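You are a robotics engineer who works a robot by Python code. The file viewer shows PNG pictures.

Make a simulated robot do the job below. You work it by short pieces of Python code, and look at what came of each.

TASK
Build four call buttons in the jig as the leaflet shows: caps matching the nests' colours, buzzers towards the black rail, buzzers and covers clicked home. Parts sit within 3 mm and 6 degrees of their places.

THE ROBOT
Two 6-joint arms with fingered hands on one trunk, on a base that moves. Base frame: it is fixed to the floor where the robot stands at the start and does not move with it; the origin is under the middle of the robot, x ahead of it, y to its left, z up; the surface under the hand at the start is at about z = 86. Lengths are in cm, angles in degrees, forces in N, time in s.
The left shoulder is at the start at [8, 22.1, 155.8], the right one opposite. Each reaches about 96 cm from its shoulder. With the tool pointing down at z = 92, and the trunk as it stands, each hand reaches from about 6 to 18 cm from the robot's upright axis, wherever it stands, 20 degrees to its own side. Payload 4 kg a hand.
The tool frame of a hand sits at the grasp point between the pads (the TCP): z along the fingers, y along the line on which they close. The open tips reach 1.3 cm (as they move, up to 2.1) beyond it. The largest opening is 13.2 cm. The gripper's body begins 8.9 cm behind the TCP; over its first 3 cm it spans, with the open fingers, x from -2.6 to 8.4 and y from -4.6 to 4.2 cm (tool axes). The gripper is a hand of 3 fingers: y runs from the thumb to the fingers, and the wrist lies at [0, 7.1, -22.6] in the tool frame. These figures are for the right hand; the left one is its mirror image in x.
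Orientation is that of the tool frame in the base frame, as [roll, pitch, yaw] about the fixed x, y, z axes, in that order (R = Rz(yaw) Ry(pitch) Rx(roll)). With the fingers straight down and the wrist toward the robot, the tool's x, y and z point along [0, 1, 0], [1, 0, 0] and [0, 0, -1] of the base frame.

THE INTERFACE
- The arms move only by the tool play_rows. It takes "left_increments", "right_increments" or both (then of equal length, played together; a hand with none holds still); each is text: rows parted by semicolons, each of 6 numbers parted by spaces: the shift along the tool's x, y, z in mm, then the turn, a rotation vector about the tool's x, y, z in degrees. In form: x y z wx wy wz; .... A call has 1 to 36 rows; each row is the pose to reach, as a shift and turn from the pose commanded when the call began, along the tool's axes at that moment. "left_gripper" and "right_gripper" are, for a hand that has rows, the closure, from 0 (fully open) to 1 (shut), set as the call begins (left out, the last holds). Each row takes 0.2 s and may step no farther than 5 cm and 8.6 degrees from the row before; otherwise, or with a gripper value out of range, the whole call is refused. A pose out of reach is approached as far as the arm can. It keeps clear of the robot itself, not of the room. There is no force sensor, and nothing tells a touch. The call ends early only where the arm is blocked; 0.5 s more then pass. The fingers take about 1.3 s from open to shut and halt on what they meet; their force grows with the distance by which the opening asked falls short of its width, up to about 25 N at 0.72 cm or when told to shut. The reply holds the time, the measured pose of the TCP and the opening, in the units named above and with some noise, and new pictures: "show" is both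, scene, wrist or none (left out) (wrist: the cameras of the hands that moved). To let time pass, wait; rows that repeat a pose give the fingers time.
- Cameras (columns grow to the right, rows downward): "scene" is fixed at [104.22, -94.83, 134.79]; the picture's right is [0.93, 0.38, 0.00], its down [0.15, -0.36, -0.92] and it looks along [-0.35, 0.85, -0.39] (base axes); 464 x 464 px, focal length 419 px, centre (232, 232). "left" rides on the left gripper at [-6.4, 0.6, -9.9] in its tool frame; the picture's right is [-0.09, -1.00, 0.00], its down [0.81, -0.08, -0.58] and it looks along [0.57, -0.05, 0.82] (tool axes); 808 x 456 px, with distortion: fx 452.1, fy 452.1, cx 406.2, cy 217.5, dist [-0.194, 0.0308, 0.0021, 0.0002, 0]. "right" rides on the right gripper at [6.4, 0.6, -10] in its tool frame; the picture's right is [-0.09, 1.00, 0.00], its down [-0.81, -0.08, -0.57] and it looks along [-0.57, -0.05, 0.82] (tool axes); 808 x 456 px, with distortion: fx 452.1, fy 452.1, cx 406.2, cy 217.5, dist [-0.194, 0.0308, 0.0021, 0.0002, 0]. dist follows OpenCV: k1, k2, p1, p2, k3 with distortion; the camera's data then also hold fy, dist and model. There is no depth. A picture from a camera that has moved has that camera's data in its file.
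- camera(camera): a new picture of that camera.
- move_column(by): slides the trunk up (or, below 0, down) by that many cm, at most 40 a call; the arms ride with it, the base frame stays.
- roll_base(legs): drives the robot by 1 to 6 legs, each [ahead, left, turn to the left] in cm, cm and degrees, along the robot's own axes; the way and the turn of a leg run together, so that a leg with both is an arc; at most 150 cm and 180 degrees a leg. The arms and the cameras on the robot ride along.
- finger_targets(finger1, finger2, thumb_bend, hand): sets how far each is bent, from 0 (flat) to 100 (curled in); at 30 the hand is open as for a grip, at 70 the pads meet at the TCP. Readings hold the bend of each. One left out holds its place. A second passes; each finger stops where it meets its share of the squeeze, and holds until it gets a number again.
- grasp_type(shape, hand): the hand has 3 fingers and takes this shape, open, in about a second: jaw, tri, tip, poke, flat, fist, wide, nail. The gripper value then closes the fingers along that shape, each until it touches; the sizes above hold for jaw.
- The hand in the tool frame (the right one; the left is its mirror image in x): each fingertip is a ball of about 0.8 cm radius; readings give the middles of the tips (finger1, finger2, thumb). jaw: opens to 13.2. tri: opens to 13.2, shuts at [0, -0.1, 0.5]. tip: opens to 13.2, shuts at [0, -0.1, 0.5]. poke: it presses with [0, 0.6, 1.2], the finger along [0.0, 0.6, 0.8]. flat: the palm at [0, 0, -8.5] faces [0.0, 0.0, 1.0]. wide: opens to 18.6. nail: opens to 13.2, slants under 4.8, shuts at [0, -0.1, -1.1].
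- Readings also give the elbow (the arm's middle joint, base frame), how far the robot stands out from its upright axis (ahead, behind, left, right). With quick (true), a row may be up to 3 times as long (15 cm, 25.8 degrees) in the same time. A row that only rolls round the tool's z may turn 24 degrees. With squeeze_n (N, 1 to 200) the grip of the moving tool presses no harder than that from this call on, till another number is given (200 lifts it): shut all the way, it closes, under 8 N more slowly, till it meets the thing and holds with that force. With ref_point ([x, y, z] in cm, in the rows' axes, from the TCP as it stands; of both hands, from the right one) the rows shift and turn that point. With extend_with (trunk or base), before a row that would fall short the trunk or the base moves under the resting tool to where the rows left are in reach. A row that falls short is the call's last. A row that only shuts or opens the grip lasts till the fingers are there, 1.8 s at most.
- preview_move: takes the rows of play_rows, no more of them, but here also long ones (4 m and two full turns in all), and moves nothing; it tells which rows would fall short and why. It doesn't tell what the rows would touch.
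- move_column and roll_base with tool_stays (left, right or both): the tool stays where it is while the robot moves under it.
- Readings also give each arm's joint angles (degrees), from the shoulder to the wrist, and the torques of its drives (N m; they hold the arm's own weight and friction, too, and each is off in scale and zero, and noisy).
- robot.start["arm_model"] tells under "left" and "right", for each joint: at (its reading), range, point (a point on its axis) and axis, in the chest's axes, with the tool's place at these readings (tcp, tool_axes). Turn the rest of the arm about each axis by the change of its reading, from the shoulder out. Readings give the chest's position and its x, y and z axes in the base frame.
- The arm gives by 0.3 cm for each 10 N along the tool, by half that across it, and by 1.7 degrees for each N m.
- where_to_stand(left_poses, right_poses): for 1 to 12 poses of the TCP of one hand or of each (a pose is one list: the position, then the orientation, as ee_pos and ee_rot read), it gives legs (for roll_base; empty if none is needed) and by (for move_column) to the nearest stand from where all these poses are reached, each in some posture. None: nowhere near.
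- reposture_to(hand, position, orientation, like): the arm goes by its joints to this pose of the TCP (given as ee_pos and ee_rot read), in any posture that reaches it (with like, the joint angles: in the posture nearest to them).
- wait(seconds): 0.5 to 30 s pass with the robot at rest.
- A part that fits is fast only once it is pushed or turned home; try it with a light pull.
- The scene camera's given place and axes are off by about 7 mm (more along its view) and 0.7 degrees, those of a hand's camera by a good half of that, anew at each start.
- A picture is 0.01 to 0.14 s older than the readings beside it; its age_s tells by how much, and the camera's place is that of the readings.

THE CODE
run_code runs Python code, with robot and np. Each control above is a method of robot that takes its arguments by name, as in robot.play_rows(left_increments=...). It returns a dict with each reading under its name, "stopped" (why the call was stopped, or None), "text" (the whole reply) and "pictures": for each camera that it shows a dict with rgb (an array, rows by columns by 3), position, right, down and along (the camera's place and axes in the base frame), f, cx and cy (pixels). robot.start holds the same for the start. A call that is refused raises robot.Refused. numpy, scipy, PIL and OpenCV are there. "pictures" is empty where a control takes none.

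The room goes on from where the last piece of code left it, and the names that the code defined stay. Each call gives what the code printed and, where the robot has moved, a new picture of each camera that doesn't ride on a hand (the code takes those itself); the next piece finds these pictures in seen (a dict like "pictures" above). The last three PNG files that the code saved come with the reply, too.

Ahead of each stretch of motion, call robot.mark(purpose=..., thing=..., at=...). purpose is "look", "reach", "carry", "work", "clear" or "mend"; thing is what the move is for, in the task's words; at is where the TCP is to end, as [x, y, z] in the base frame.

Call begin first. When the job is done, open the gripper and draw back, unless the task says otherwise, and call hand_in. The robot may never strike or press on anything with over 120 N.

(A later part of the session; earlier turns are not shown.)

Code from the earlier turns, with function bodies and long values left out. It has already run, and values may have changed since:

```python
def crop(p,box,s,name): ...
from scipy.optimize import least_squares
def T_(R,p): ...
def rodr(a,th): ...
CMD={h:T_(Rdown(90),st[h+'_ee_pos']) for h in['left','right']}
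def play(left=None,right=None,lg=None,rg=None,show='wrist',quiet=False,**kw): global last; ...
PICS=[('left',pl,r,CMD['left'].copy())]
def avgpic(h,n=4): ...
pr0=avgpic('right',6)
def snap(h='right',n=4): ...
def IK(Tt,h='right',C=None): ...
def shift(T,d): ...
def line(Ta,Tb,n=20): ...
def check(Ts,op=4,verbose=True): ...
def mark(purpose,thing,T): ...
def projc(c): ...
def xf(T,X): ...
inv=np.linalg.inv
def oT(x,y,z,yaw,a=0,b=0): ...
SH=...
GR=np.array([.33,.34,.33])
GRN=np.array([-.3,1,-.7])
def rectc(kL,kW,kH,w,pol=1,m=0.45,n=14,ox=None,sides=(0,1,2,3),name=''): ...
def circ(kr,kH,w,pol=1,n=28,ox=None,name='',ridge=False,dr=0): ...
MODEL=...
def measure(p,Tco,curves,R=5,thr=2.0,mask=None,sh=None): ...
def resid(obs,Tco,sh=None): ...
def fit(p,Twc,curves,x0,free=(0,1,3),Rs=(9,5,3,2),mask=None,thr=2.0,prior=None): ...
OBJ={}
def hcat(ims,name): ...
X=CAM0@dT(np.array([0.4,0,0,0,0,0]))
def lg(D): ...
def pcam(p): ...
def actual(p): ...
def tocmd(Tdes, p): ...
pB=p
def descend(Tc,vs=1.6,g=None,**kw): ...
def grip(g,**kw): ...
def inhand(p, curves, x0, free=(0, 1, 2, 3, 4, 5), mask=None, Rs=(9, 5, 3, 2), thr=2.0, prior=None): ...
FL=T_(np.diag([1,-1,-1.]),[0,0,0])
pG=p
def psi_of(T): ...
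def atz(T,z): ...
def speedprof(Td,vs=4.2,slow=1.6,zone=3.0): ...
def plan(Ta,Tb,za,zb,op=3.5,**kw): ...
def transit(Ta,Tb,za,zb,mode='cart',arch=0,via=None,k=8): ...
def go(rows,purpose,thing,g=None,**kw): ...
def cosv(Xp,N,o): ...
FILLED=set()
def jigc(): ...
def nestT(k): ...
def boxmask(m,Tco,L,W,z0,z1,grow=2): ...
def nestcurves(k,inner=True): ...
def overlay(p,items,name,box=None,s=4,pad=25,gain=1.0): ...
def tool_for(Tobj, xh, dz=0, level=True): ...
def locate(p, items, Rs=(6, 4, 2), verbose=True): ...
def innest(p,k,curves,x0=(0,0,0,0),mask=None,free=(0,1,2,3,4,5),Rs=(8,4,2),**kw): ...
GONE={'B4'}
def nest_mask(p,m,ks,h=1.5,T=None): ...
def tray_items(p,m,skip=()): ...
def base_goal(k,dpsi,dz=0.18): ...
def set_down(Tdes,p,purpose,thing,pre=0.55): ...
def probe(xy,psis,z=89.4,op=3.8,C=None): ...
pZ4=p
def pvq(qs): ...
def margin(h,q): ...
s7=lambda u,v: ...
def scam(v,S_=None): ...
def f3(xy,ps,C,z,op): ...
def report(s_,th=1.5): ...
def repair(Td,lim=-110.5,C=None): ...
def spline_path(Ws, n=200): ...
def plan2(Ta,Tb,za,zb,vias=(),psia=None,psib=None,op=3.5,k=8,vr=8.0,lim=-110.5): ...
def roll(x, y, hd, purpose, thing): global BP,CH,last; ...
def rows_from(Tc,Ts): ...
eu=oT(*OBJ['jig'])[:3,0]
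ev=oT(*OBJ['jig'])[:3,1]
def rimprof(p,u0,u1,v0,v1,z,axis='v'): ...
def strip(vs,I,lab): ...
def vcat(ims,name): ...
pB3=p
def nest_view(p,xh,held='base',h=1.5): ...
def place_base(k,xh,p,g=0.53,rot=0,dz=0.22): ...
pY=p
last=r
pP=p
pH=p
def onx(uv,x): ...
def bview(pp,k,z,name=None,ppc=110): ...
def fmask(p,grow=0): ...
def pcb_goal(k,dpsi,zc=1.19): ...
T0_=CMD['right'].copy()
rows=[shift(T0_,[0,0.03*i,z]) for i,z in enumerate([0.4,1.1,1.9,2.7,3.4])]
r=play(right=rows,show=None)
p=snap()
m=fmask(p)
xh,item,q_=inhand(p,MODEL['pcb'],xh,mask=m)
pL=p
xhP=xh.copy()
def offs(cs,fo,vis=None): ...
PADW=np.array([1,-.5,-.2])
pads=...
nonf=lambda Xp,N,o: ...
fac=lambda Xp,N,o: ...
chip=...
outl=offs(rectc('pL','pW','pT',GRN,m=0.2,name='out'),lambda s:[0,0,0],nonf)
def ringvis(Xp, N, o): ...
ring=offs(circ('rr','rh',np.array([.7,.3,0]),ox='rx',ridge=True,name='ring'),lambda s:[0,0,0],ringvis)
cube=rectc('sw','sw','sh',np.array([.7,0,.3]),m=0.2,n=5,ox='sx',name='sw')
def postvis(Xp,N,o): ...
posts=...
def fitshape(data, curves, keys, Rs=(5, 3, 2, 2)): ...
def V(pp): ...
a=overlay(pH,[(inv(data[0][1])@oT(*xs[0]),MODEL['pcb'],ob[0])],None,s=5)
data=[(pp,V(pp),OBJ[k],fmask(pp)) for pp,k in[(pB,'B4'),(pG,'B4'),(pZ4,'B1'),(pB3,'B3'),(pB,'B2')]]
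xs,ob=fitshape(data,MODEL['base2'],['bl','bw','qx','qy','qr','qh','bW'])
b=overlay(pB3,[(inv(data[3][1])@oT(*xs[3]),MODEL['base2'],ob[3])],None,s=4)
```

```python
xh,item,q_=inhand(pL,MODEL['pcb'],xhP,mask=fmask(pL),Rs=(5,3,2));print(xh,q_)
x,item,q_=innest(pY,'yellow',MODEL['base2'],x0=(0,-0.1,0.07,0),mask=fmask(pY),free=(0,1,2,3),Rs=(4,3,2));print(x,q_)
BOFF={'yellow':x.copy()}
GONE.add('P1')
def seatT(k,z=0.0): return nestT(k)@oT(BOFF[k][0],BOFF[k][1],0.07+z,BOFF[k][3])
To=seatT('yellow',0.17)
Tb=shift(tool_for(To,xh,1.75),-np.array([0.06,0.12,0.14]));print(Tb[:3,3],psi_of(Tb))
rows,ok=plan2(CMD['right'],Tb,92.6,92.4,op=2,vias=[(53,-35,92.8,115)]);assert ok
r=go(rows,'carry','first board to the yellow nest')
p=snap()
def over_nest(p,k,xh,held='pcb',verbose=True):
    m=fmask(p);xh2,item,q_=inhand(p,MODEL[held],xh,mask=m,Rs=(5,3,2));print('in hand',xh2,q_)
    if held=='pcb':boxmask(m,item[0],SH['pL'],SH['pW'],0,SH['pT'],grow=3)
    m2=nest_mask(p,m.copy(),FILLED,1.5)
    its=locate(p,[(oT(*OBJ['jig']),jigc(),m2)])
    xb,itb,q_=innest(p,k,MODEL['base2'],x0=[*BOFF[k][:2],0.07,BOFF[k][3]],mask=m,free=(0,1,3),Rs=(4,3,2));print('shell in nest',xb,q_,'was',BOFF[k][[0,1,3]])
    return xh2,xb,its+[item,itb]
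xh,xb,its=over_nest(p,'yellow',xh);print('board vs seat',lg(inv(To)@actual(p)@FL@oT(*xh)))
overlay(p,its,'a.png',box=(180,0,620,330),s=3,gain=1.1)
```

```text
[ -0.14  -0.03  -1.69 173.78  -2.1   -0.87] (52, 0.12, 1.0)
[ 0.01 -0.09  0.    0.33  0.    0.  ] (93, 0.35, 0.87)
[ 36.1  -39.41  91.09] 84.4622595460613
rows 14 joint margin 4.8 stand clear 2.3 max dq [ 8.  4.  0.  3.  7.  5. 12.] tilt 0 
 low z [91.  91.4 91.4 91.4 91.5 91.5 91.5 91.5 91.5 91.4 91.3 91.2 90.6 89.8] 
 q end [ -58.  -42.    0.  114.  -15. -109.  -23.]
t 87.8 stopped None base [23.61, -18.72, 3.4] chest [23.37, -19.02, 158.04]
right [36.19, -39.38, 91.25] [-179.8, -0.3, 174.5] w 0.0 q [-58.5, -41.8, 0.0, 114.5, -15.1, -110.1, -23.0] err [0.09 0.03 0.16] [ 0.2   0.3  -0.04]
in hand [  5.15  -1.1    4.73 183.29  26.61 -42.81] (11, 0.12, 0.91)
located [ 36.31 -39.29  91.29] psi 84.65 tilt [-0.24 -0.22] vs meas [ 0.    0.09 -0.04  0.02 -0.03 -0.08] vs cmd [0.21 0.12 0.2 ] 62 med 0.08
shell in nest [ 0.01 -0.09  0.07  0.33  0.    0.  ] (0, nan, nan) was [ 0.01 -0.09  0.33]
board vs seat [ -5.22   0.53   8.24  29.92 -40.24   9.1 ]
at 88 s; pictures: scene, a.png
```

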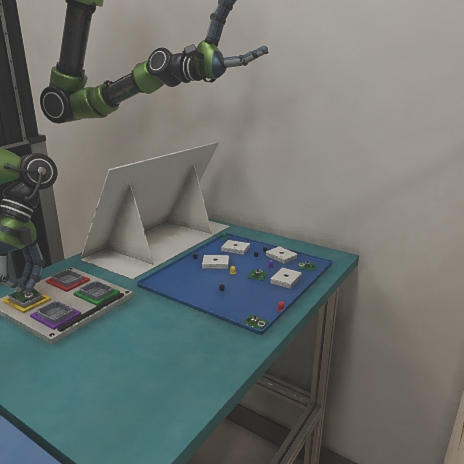

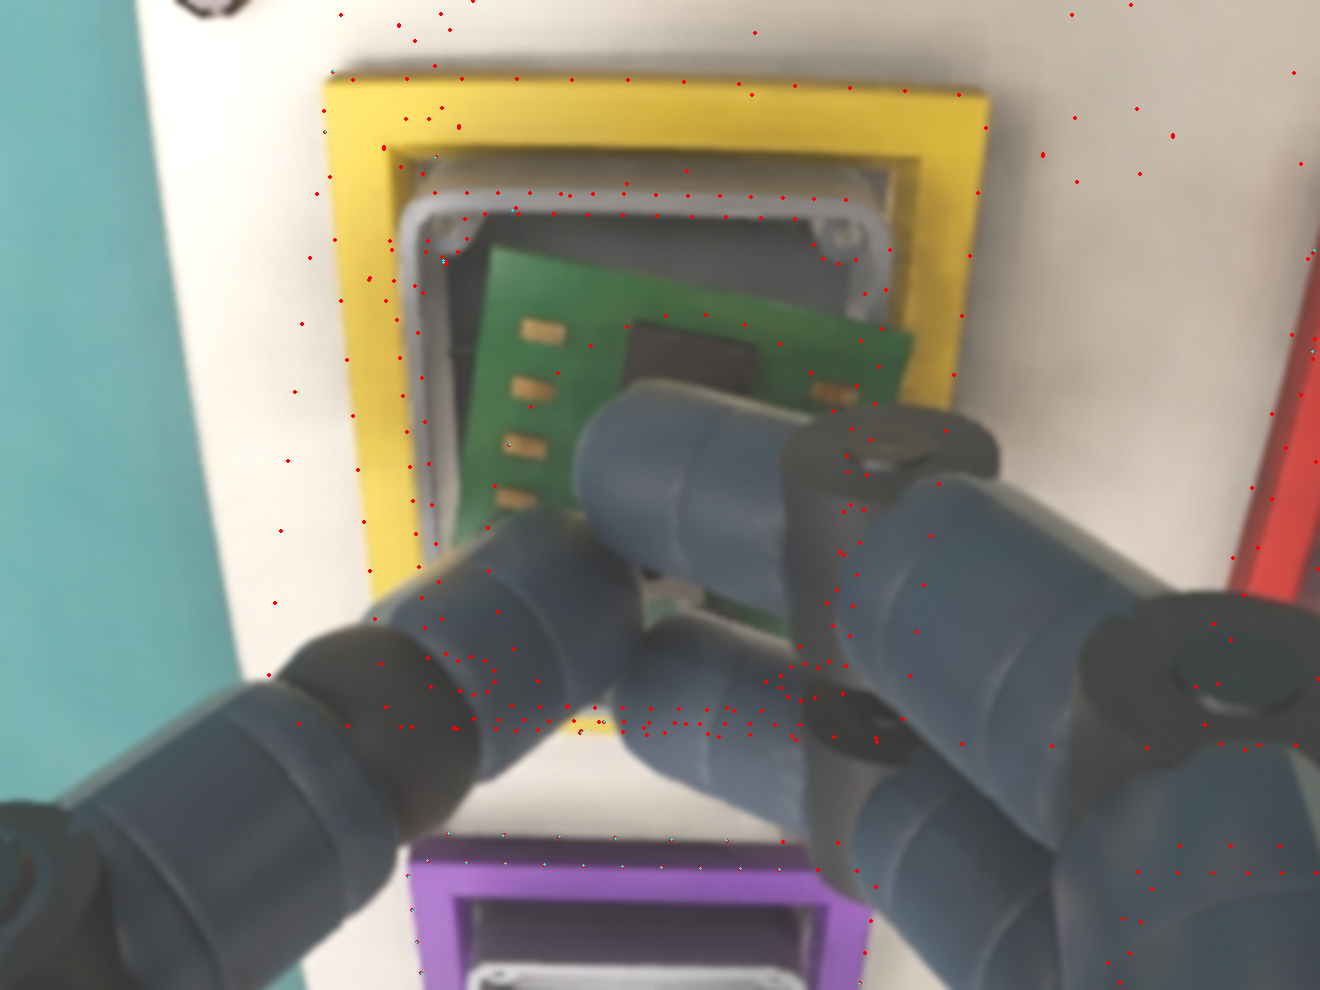

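```python
print(last['right_fingertips'],last['right_bend'])
pts=[(491,247,(-2.19,-2.0,.16)),(912,333,(-2.19,2.0,.16)),(543,331,(-1.504,-1.42,.16)),(533,389,(-0.897,-1.42,.16)),(524,446,(-0.29,-1.42,.16)),(515,498,(0.317,-1.42,.16)),(834,392,(-1.504,1.42,.16)),(636,321,(-1.81,-.6,.2)),(757,345,(-1.81,.6,.2))]
def pnp(pts,Twc,x0,sc=3,o=(180,0)):
    uv=np.array([[(a+.5)/sc-.5+o[0],(b+.5)/sc-.5+o[1]] for a,b,_ in pts]);Xo=np.array([c for _,_,c in pts])
    s=least_squares(lambda x:(projc(xf(inv(Twc)@oT(*x),Xo))-uv).ravel(),x0);return s.x,np.abs(s.fun).max()
Tnc=inv(nestT('yellow'))@actual(p)@X
for x0 in[(0,0,1.4,-5,10,0),(0,0,1.4,-5,-10,0),(0,0,1.4,-5,0,15),(0,0,1.4,-5,0,-15)]:print(pnp(pts,Tnc,np.array(x0,float)))
x,_=pnp(pts,Tnc,np.array((0,0,1.4,-5,0,0),float))
x,obs,q_=fit(p,Tnc,MODEL['pcb'],x,free=range(6),mask=fmask(p),Rs=(3,2));print(x,q_)
print('corners',xf(oT(*x),[(a*2.19,b*2,0) for a in(-1,1) for b in(-1,1)]),'stem top',xf(oT(*x),[0,0,1.55]))
print('tips',xf(inv(nestT('yellow'))@actual(p),last['right_fingertips']))
overlay(p,[(inv(Tnc)@oT(*x),MODEL['pcb'],obs)],'a.png',box=(280,40,540,280),s=5,gain=1.4)
S4=avgpic('scene',6);crop(S4,(0,255,90,330),12,'b.png')
```

```text
[[1.15, 0.48, 0.51], [-1.17, 0.54, 0.32], [-0.05, -0.74, 0.29]] [71.0, 71.0, 72.0]
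(array([ 0.04,  0.13,  1.43, -9.98,  1.8 , -2.17]), np.float64(1.1254954827008987))
(array([ 0.04,  0.13,  1.43, -9.98,  1.8 , -2.17]), np.float64(1.1254969531818233))
(array([ 0.04,  0.13,  1.43, -9.98,  1.8 , -2.17]), np.float64(1.1254968926000544))
(array([ 0.04,  0.13,  1.43, -9.98,  1.8 , -2.17]), np.float64(1.1254970522289796))
[ 0.02  0.14  1.51 -9.65  4.46 -1.35] (53, 0.22, 1.0)
corners [[-2.47 -1.46  1.3 ]
 [-1.8   2.48  1.61]
 [ 1.85 -2.19  1.4 ]
 [ 2.51  1.74  1.71]] stem top [[-0.03  0.03  3.05]]
tips [[-1.18  0.24  3.24]
 [ 1.11  0.57  3.42]
 [ 0.15 -0.83  3.46]]
at 88 s; pictures: a.png, b.png
```

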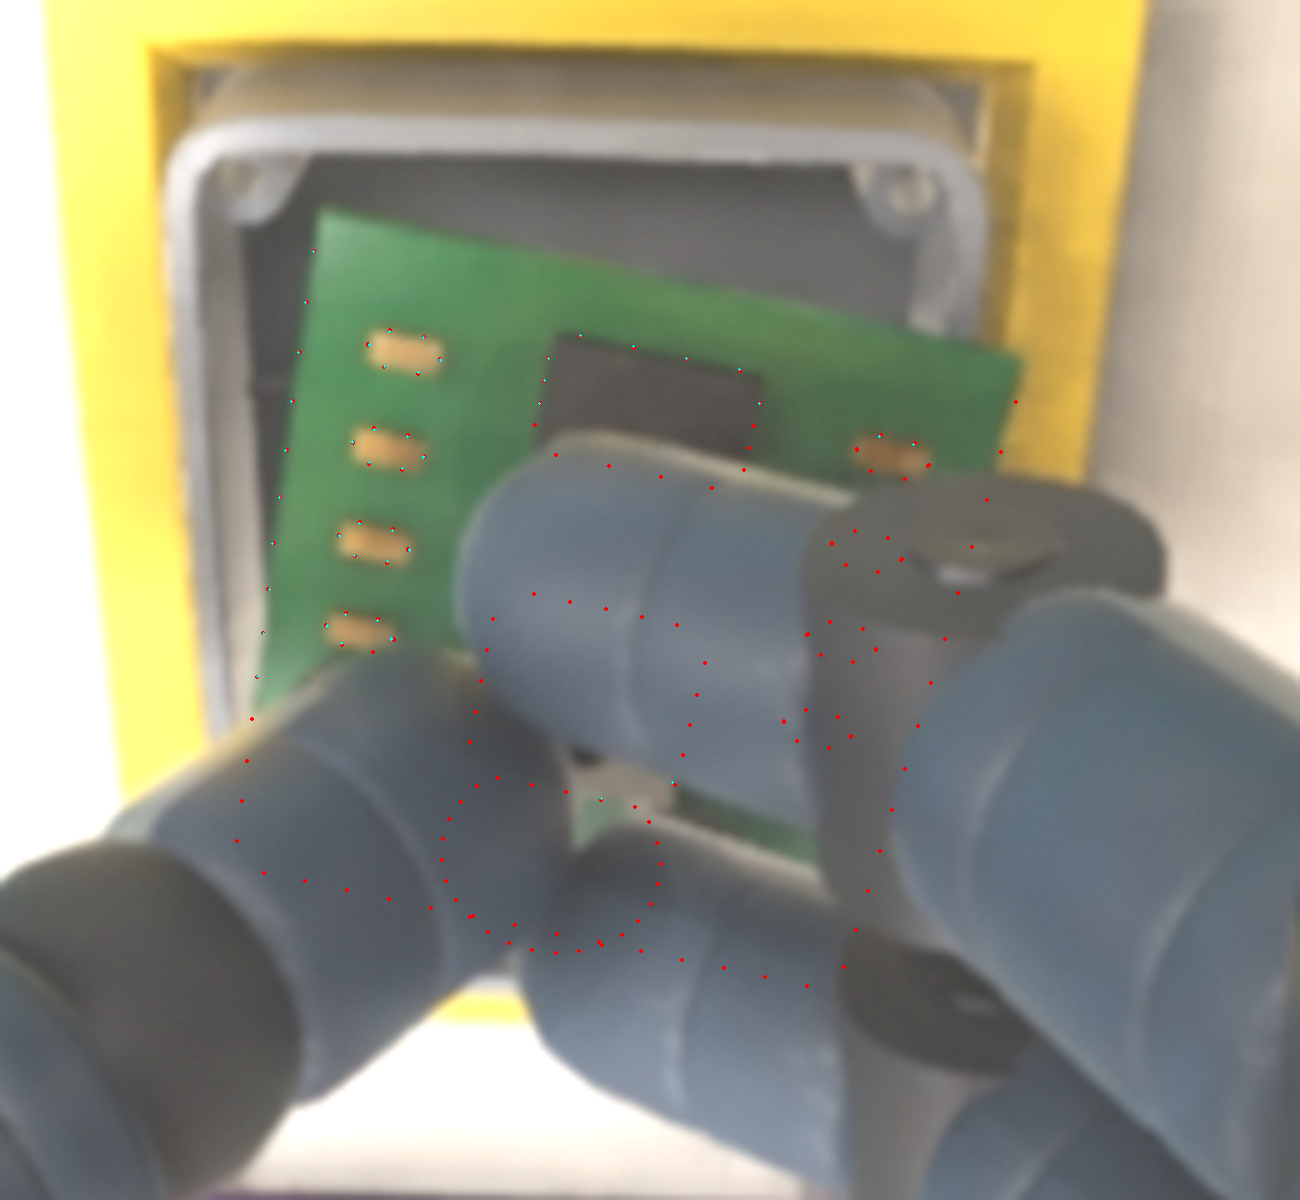

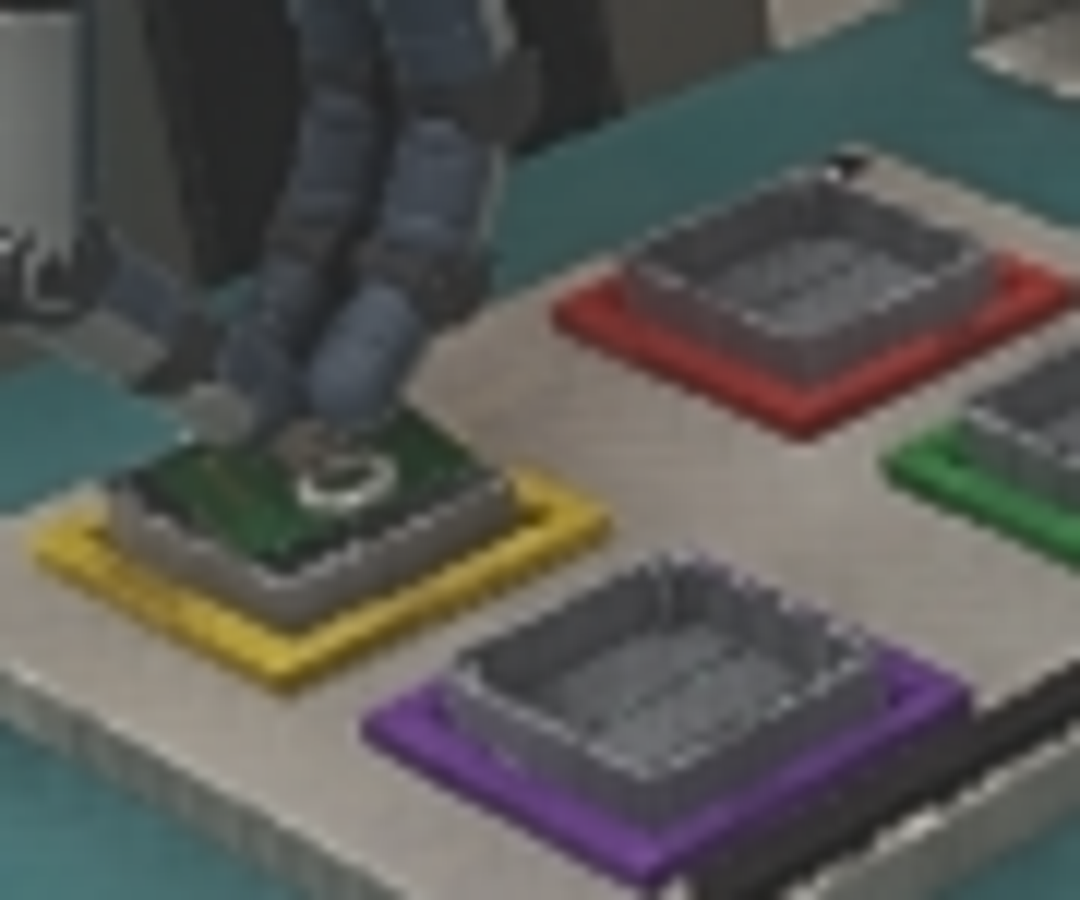

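```python
def pinchF(f,D=2.62):
    # frame of a two-tip pinch in the tool frame: origin between the ball centres, y thumb->finger, z up
    sx=1.2 if f==1 else -1.2;h=np.sqrt(D*D-1.44);a=np.array([0,-h/2-0.03,0.385]);b=np.array([sx,h/2-0.03,0.50])
    y=(b-a)/np.linalg.norm(b-a);z=np.array([0,0,-1.]);z-=y*(z@y);z/=np.linalg.norm(z);return T_(np.c_[np.cross(y,z),y,z],(a+b)/2)
def pinch_tool(pos,dirn,f,D=2.62):
    # tool pose with the pinch centre at pos and the pinch line (thumb->finger) along heading dirn
    return T_(rodr([0,0,1],np.radians(dirn-90)),pos)@inv(pinchF(f,D))
Pw=nestT('yellow')@oT(0.02,0.14,1.46,-9.8,3,-1.6)
cen=xf(Pw,[0,0,0.97])[0];G=pinch_tool(cen,OBJ['jig'][3]-9.8+90,2);print(G[:3,3],psi_of(G),IK(G).round(),IK(pinch_tool(cen,OBJ['jig'][3]+90,2)).round())
Tc=tocmd(shift(G,[0,0,1.5]),p)
rows=[shift(CMD['right'],[0,0,0.5])]+line(shift(CMD['right'],[0,0,0.7]),Tc,3)[1:];check(rows,2)
r=go(rows,'mend','first board')
def fingers(f1=None,f2=None,th=None):
    global last
    a={k:float(v) for k,v in(('finger1',f1),('finger2',f2),('thumb_bend',th)) if v is not None}
    r=robot.finger_targets(hand='right',**a);last=r;print('tips',r['right_fingertips'],r['right_bend'],'t',r['time_s']);return r
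fingers(45,64.5,64.5)
p=snap();m=fmask(p);its=locate(p,[(oT(*OBJ['jig']),jigc(),nest_mask(p,m.copy(),FILLED,1.9))])
x,item,q_=innest(p,'yellow',MODEL['pcb'],x0=(0.02,0.14,1.46,-9.8,3,-1.6),mask=m,Rs=(8,5,3,2));print(x,q_)
overlay(p,its+[item],'a.png',box=(180,0,700,330),s=3,gain=1.1)
```

```text
[ 35.71 -39.14  90.41] 95.3940352391274 [ -71.  -44.    0.  114.  -14. -105.  -20.] [ -77.  -44.    0.  114.  -16. -104.  -23.]
rows 3 joint margin 5.1 stand clear 10.2 max dq [7. 1. 0. 1. 1. 2. 2.] tilt 3 
 low z [90.3 90.5 90.4] 
 q end [ -71.  -45.    0.  117.  -14. -106.  -20.]
t 89.0 stopped None base [23.61, -18.72, 3.4] chest [23.34, -18.98, 158.0]
right [35.4, -39.2, 91.82] [177.3, 1.1, -174.8] w 0.0 q [-71.8, -45.0, 0.0, 117.0, -13.3, -107.1, -19.3] err [-0.1   0.06  0.11] [-0.22  0.26 -0.03]
tips [[1.21, 1.26, 0.54], [-1.21, 1.03, 0.4], [-0.01, -1.86, 0.42]] [67.0, 69.0, 64.0] t 90.3
located [ 35.56 -39.18  91.89] psi 95.25 tilt [0.82 2.7 ] vs meas [-0.15  0.06 -0.03  0.05 -0.03 -0.03] vs cmd [0.06 0.08 0.19] 104 med 0.12
[ 0.05  0.16  1.46 -9.57  1.2   0.33] (88, 0.19, 0.95)
at 90 s; pictures: scene, a.png
```

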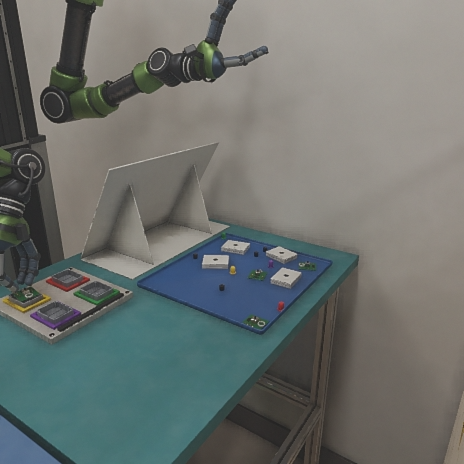

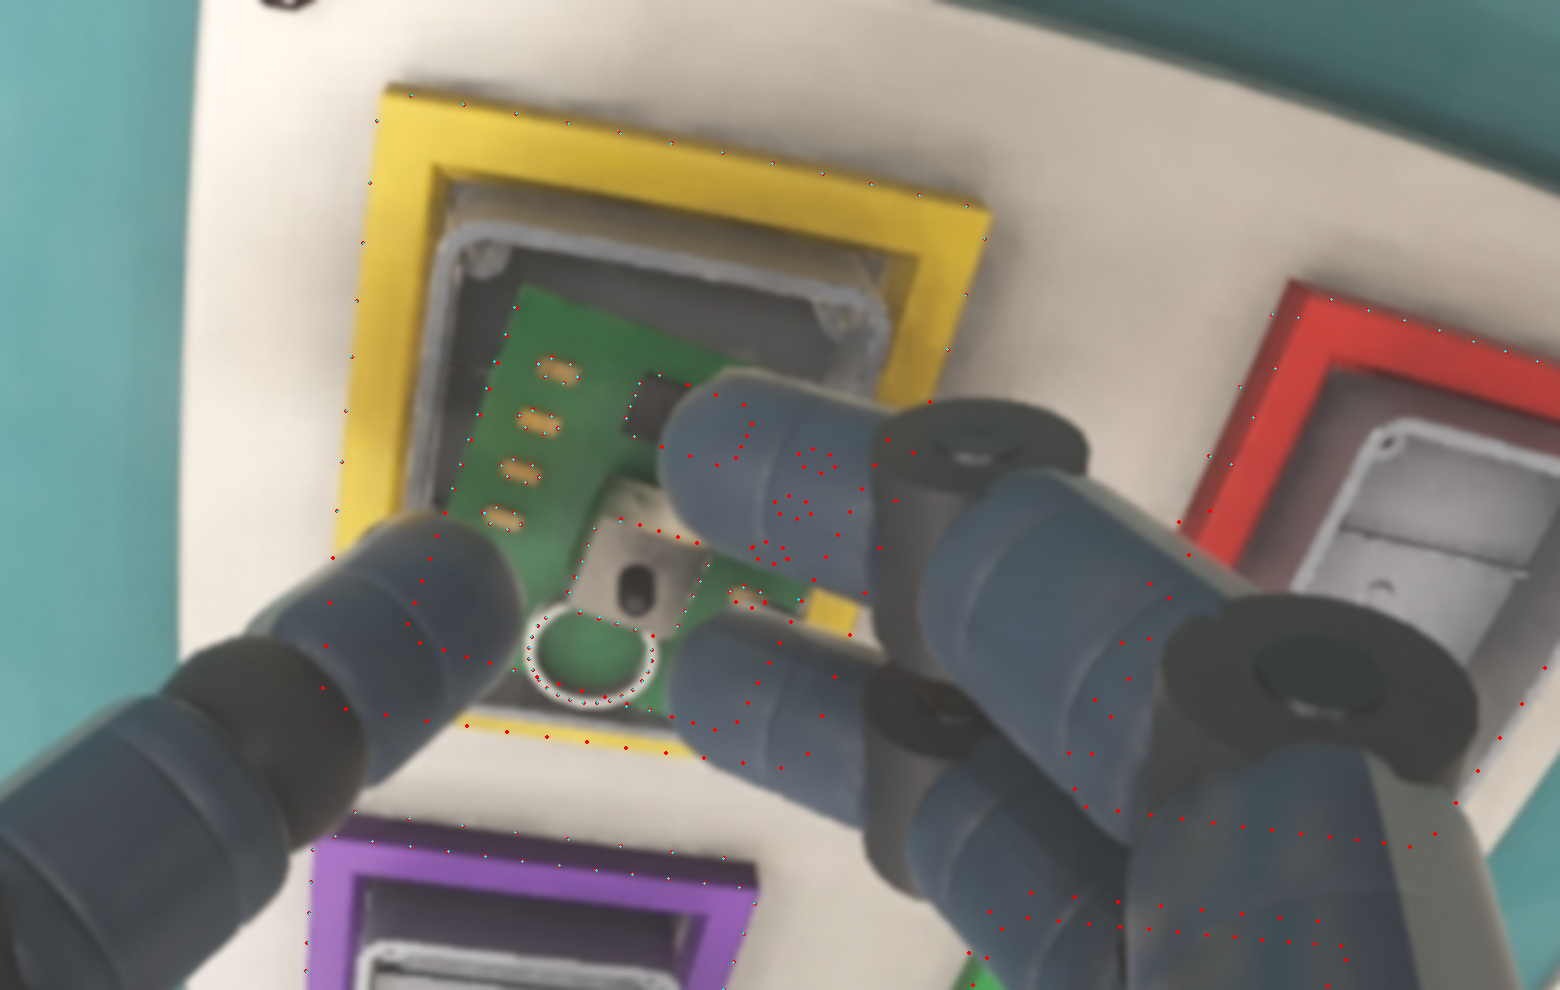

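```python
xP=x.copy()
r=robot.wait(seconds=0.5);last=r;print(r['time_s'],r['right_fingertips'],r['right_bend'],r['right_shape'],r['right_width'])
```

```text
90.8 [[1.24, 1.8, 0.6], [-1.23, 1.55, 0.41], [-0.01, -1.85, 0.39]] [64.0, 66.0, 63.0] fingers 2.38
at 91 s; pictures: scene
```

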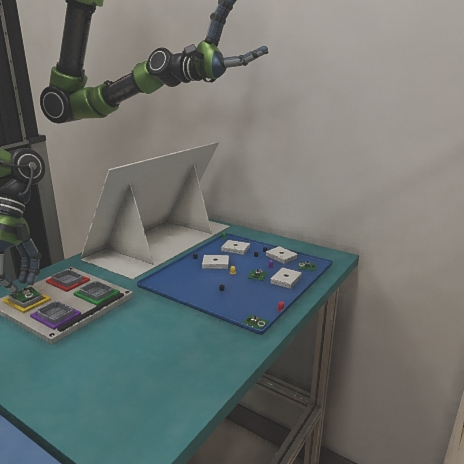

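```python
Pw=nestT('yellow')@oT(*xP[:4])
cen=xf(Pw,[0,0,0.96])[0];G=pinch_tool(cen,OBJ['jig'][3]+xP[3]+90,2)
Tc=tocmd(G,p);mark('mend','first board',Tc);z0=CMD['right'][2,3]
r=play(right=[atz(Tc,z) for z in np.linspace(z0,Tc[2,3],6)[1:]],show=None);print(r['right_fingertips'],r['right_bend'])
p=snap();m=fmask(p);its=locate(p,[(oT(*OBJ['jig']),jigc(),nest_mask(p,m.copy(),FILLED,1.9))])
def inpinch(p,f,curves,x0,mask=None,free=(0,1,2,3,4,5),Rs=(6,4,2),D=2.62,**kw):
    Tpc=inv(pinchF(f,D))@X;x,obs,q_=fit(p,Tpc,curves,x0,free=free,mask=mask,Rs=Rs,**kw);return x,(inv(Tpc)@oT(*x),curves,obs),q_
xh,item,q_=inpinch(p,2,MODEL['pcb'],(0,0,-0.96,0),mask=m,Rs=(9,5,3,2));print(xh,q_)
overlay(p,[item],'a.png',box=(180,0,700,330),s=3,gain=1.1)
```

```text
t 92.4 stopped None base [23.61, -18.72, 3.4] chest [23.18, -18.97, 158.06]
right [35.54, -39.1, 90.58] [178.0, 1.1, -174.2] w 3.89 q [-72.2, -43.7, 0.0, 114.2, -13.5, -106.2, -19.0] err [-0.19  0.07  0.36] [ 0.09  0.36 -0.25]
[[1.21, 3.35, 0.75], [-1.25, 1.73, 0.56], [-0.01, -1.85, 0.39]] [54.0, 64.0, 64.0]
located [ 35.66 -39.03  90.63] psi 95.73 tilt [0.97 2.09] vs meas [-0.11  0.04 -0.    0.02 -0.05  0.05] vs cmd [-0.07  0.15  0.4 ] 107 med 0.14
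[ 0.14  0.02 -1.17 -0.02  3.14 -0.14] (115, 0.16, 0.99)
at 92 s; pictures: scene, a.png
```

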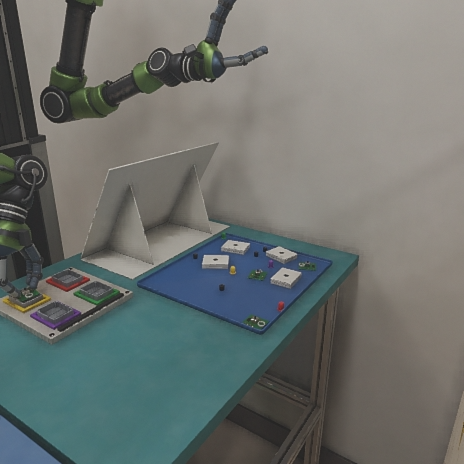

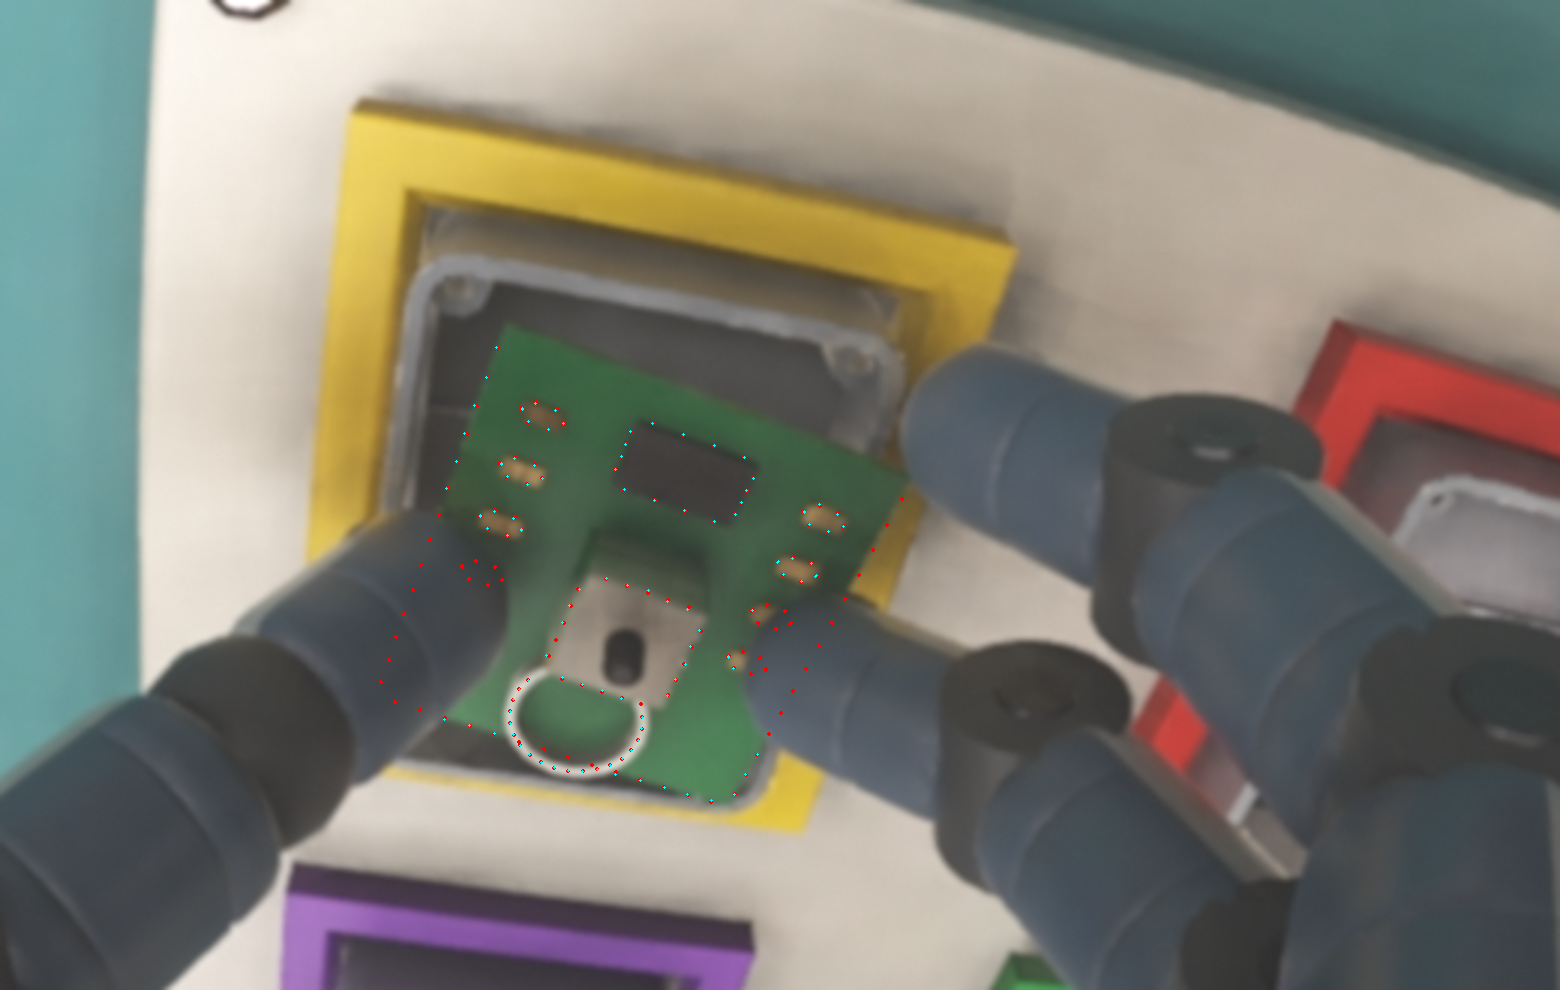

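```python
Pf=actual(p)@pinchF(2)
Tc=shift(CMD['right'],Pf[:3,0]*0.12+np.array([0,0,-0.22]));mark('mend','first board',Tc)
r=play(right=[Tc],show=None);print(r['right_fingertips'],r['right_bend'])
p=snap();m=fmask(p);xh,item,q_=inpinch(p,2,MODEL['pcb'],(0,0,-0.96,0),mask=m,Rs=(9,5,3,2));print(xh,q_)
if xh[2]>-1.05:
    fingers(None,74,74)
    p=snap();m=fmask(p);xh,item,q_=inpinch(p,2,MODEL['pcb'],xh,mask=m,Rs=(9,5,3,2));print(xh,q_)
overlay(p,[item],'a.png',box=(180,0,700,330),s=3,gain=1.1)
```

```text
t 93.2 stopped None base [23.61, -18.72, 3.4] chest [23.21, -19.0, 158.16]
right [35.77, -39.26, 90.56] [178.2, 1.2, -174.4] w 4.2 q [-71.4, -43.6, 0.0, 114.1, -14.0, -106.1, -19.7] err [-0.07 -0.04  0.56] [ 0.3   0.25 -0.05]
[[1.24, 3.9, 0.61], [-1.19, 1.69, 0.5], [-0.03, -1.68, 0.37]] [51.0, 65.0, 66.0]
[ 0.02  0.06 -1.13  0.08  4.19 -0.69] (110, 0.15, 0.99)
at 93 s; pictures: scene, a.png
```

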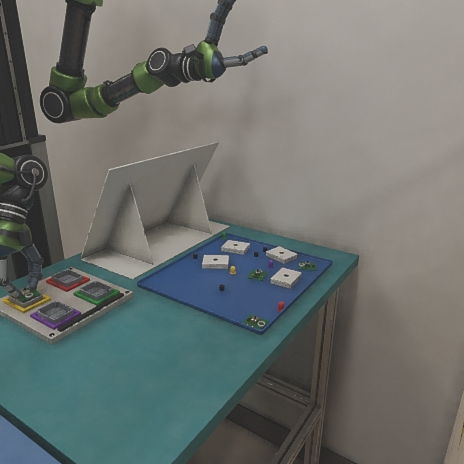

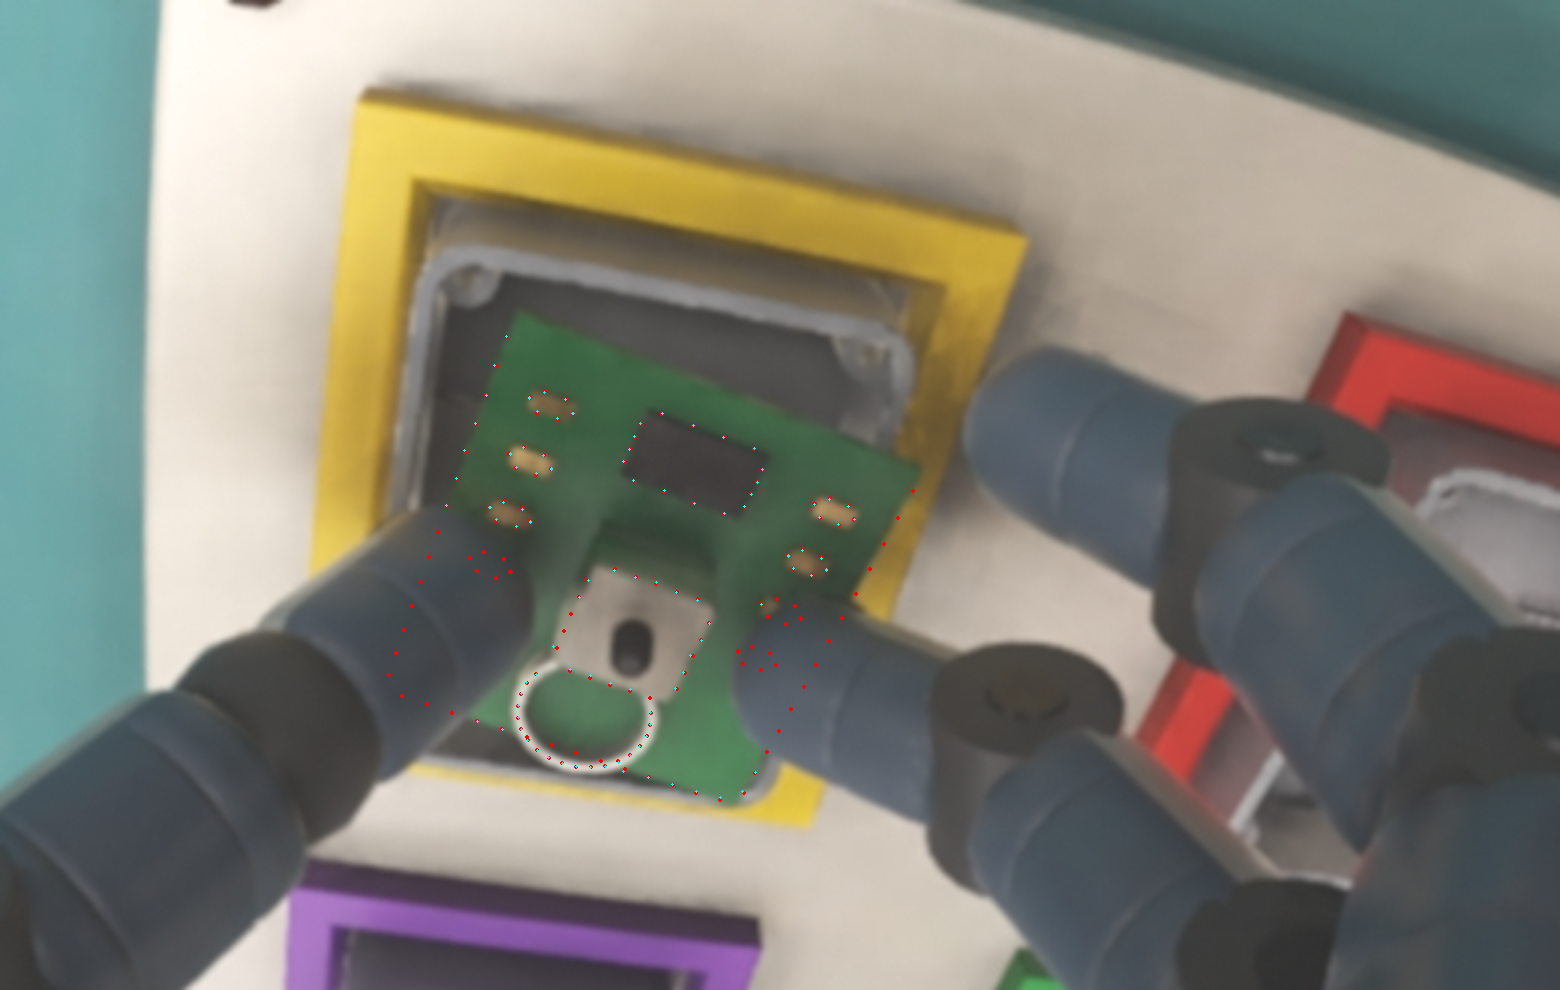

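```python
Tc=shift(CMD['right'],[0,0,0.33]);r=play(right=[Tc],show=None)
fingers(None,74,74)
p=snap();m=fmask(p);xh,item,q_=inpinch(p,2,MODEL['pcb'],xh,mask=m,Rs=(9,5,3,2));print(xh,q_)
overlay(p,[item],'a.png',box=(180,0,700,330),s=3,gain=1.1)
```

```text
t 94.0 stopped None base [23.62, -18.72, 3.4] chest [23.21, -19.01, 158.08]
right [35.89, -39.06, 90.59] [177.9, 1.0, -174.3] w 5.07 q [-70.9, -43.6, 0.0, 114.1, -14.2, -105.8, -20.3] err [0.05 0.16 0.26] [-0.01  0.46 -0.14]
tips [[1.31, 4.89, 0.5], [-1.17, 0.95, 0.34], [0.01, -0.52, 0.2]] [45.0, 69.0, 74.0] t 95.5
[-0.41  0.06 -0.43 -5.48 -0.54 -7.57] (42, 0.63, 0.69)
at 95 s; pictures: scene, a.png
```

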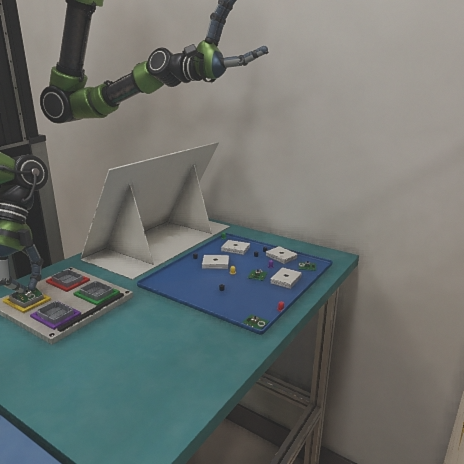

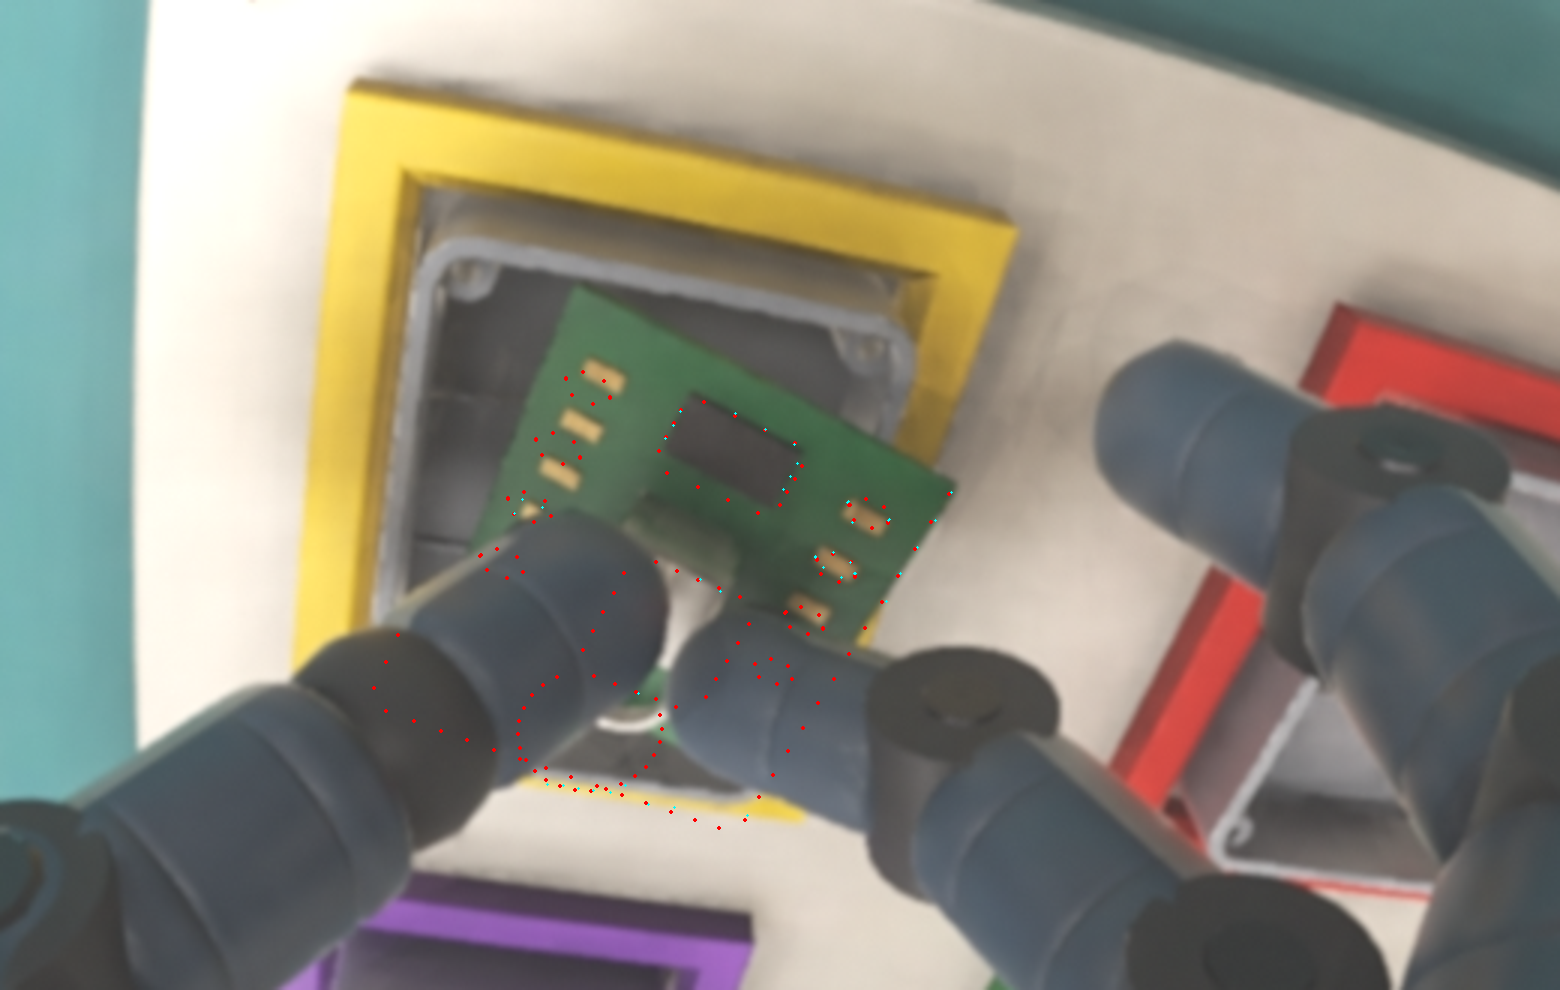

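```python
its=locate(p,[(oT(*OBJ['jig']),jigc(),nest_mask(p,fmask(p),FILLED,2.2))])
Tnc=inv(nestT('yellow'))@actual(p)@X
pts=[(578,286,(-2.19,-2.0,.1)),(958,484,(-2.19,2.0,.1)),(603,376,(-1.504,-1.42,.16)),(581,426,(-0.897,-1.42,.16)),(560,474,(-0.29,-1.42,.16)),(864,518,(-1.504,1.42,.16)),(836,565,(-0.897,1.42,.16)),(810,610,(-0.29,1.42,.16)),(695,392,(-1.81,-.6,.18)),(803,450,(-1.81,.6,.18))]
x,e=pnp(pts,Tnc,np.array((0,0,1.4,-15,0,0),float));print(x,e)
x,obs,q_=fit(p,Tnc,MODEL['pcb'],x,free=range(6),mask=fmask(p),Rs=(3,2));print(x,q_);xP=x
print('corners',xf(oT(*x),[(a*2.19,b*2,0) for a in(-1,1) for b in(-1,1)]),'stem top',xf(oT(*x),[0,0,1.5]))
print('tips in nest',xf(inv(nestT('yellow'))@actual(p),last['right_fingertips']),'\n in board',xf(inv(nestT('yellow')@oT(*x))@actual(p),last['right_fingertips']))
overlay(p,[(inv(Tnc)@oT(*x),MODEL['pcb'],obs)],'a.png',box=(280,40,540,290),s=5,gain=1.4)
print(last['right_joint torques'])
```

```text
located [ 35.86 -39.01  90.62] psi 95.74 tilt [0.92 2.18] vs meas [ 0.01  0.12  0.05  0.02 -0.05  0.  ] vs cmd [0.02 0.21 0.28] 88 med 0.12
[  0.08   0.72   1.04 -11.02  17.48   3.25] 1.0041352691911243
[  0.07   0.72   0.99 -10.99  17.61   5.92] (89, 0.15, 0.96)
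corners [[-2.47 -0.77  0.61]
 [-1.68  2.96  1.82]
 [ 1.82 -1.53  0.16]
 [ 2.61  2.2   1.37]] stem top [[0.13 0.24 2.41]]
tips in nest [[-3.22  4.35  2.72]
 [ 0.34  1.35  2.78]
 [-0.33 -0.41  2.84]] 
 in board [[-4.03  3.26  0.35]
 [-0.03  1.19  1.51]
 [-0.39 -0.57  2.1 ]]
[1.14, -9.26, 0.69, 4.69, -0.29, 0.0, -0.15]
at 95 s; pictures: a.png
```

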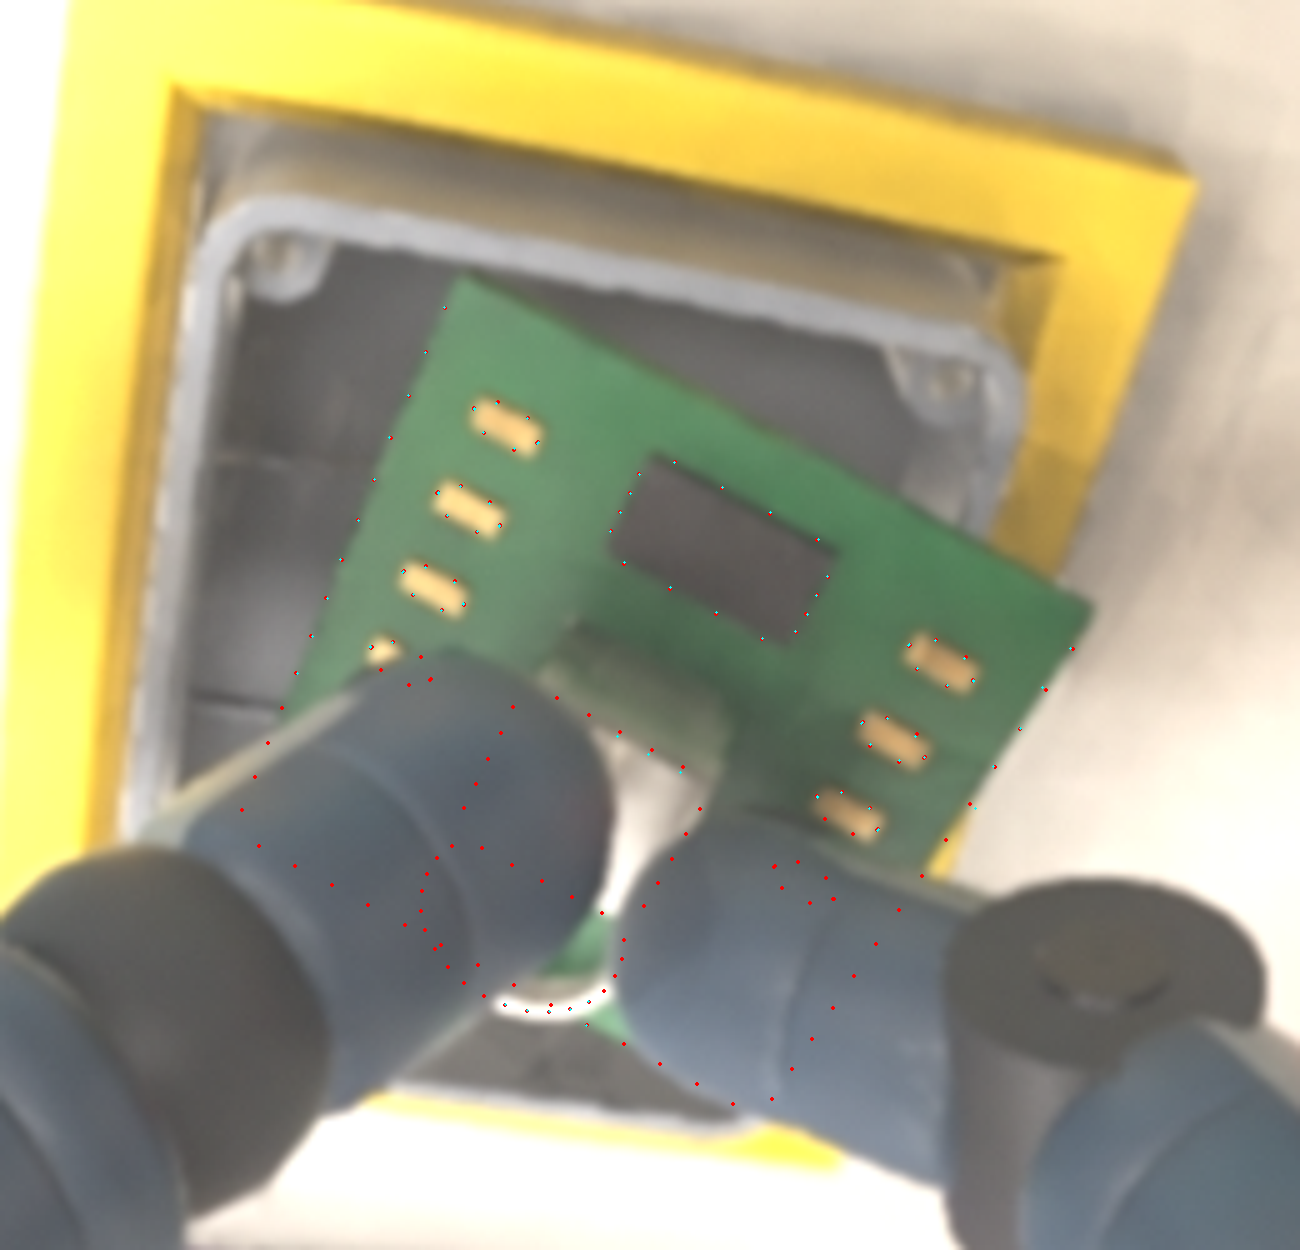

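```python
def about(T,c,deg,d=(0,0,0)):
    R=rodr([0,0,1],np.radians(deg));return T_(R@T[:3,:3],np.array(c)+R@(T[:3,3]-c)+np.array(d))
def look_board(k,x0,h=2.0,name='a.png',Rs=(9,5,3,2)):
    p=snap();m=fmask(p);its=locate(p,[(oT(*OBJ['jig']),jigc(),nest_mask(p,m.copy(),FILLED,h))])
    best=None
    for xx in(x0 if isinstance(x0,list) else [x0]):
        x,item,q_=innest(p,k,MODEL['pcb'],x0=xx,mask=m,Rs=Rs)
        sc=q_[0]*q_[2] if q_[0] else 0
        if best is None or sc>best[0]:best=(sc,x,item,q_)
    _,x,item,q_=best;print('board',x,q_)
    overlay(p,[item],name,box=(230,20,620,310),s=4,gain=1.3);return p,x
c=xf(nestT('yellow'),[0.1,0.7,2.2])[0];T0_=CMD['right'].copy()
rows=[about(T0_,c,6*t,(-eu*0.1-ev*0.85+np.array([0,0,-0.18]))*t) for t in np.linspace(0.2,1,5)]
r=go(rows,'mend','first board');print(r['right_fingertips'])
p,x=look_board('yellow',[(0,-0.1,0.8,-5,18,3),(0,-0.1,0.25,0,0,0),(0.05,0.1,0.85,-9,18,5)])
```

```text
t 96.9 stopped None base [23.61, -18.72, 3.4] chest [23.22, -18.99, 158.09]
right [35.72, -40.06, 90.25] [177.6, 1.1, -168.5] w 3.88 q [-74.4, -45.3, 0.0, 114.2, -15.4, -103.4, -22.0] err [0.08 0.04 0.1 ] [-0.3   0.35  0.05]
[[1.31, 4.89, 0.5], [-1.18, 0.85, 0.27], [0.02, -0.27, 0.17]]
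located [ 35.73 -39.97  90.34] psi 101.56 tilt [0.69 2.57] vs meas [-0.04  0.13 -0.06 -0.03 -0.04 -0.04] vs cmd [0.09 0.13 0.19] 77 med 0.10
board [ 0.26 -0.12  0.29 -0.4   2.07 -0.42] (88, 0.17, 0.92)
at 97 s; pictures: scene, a.png
```

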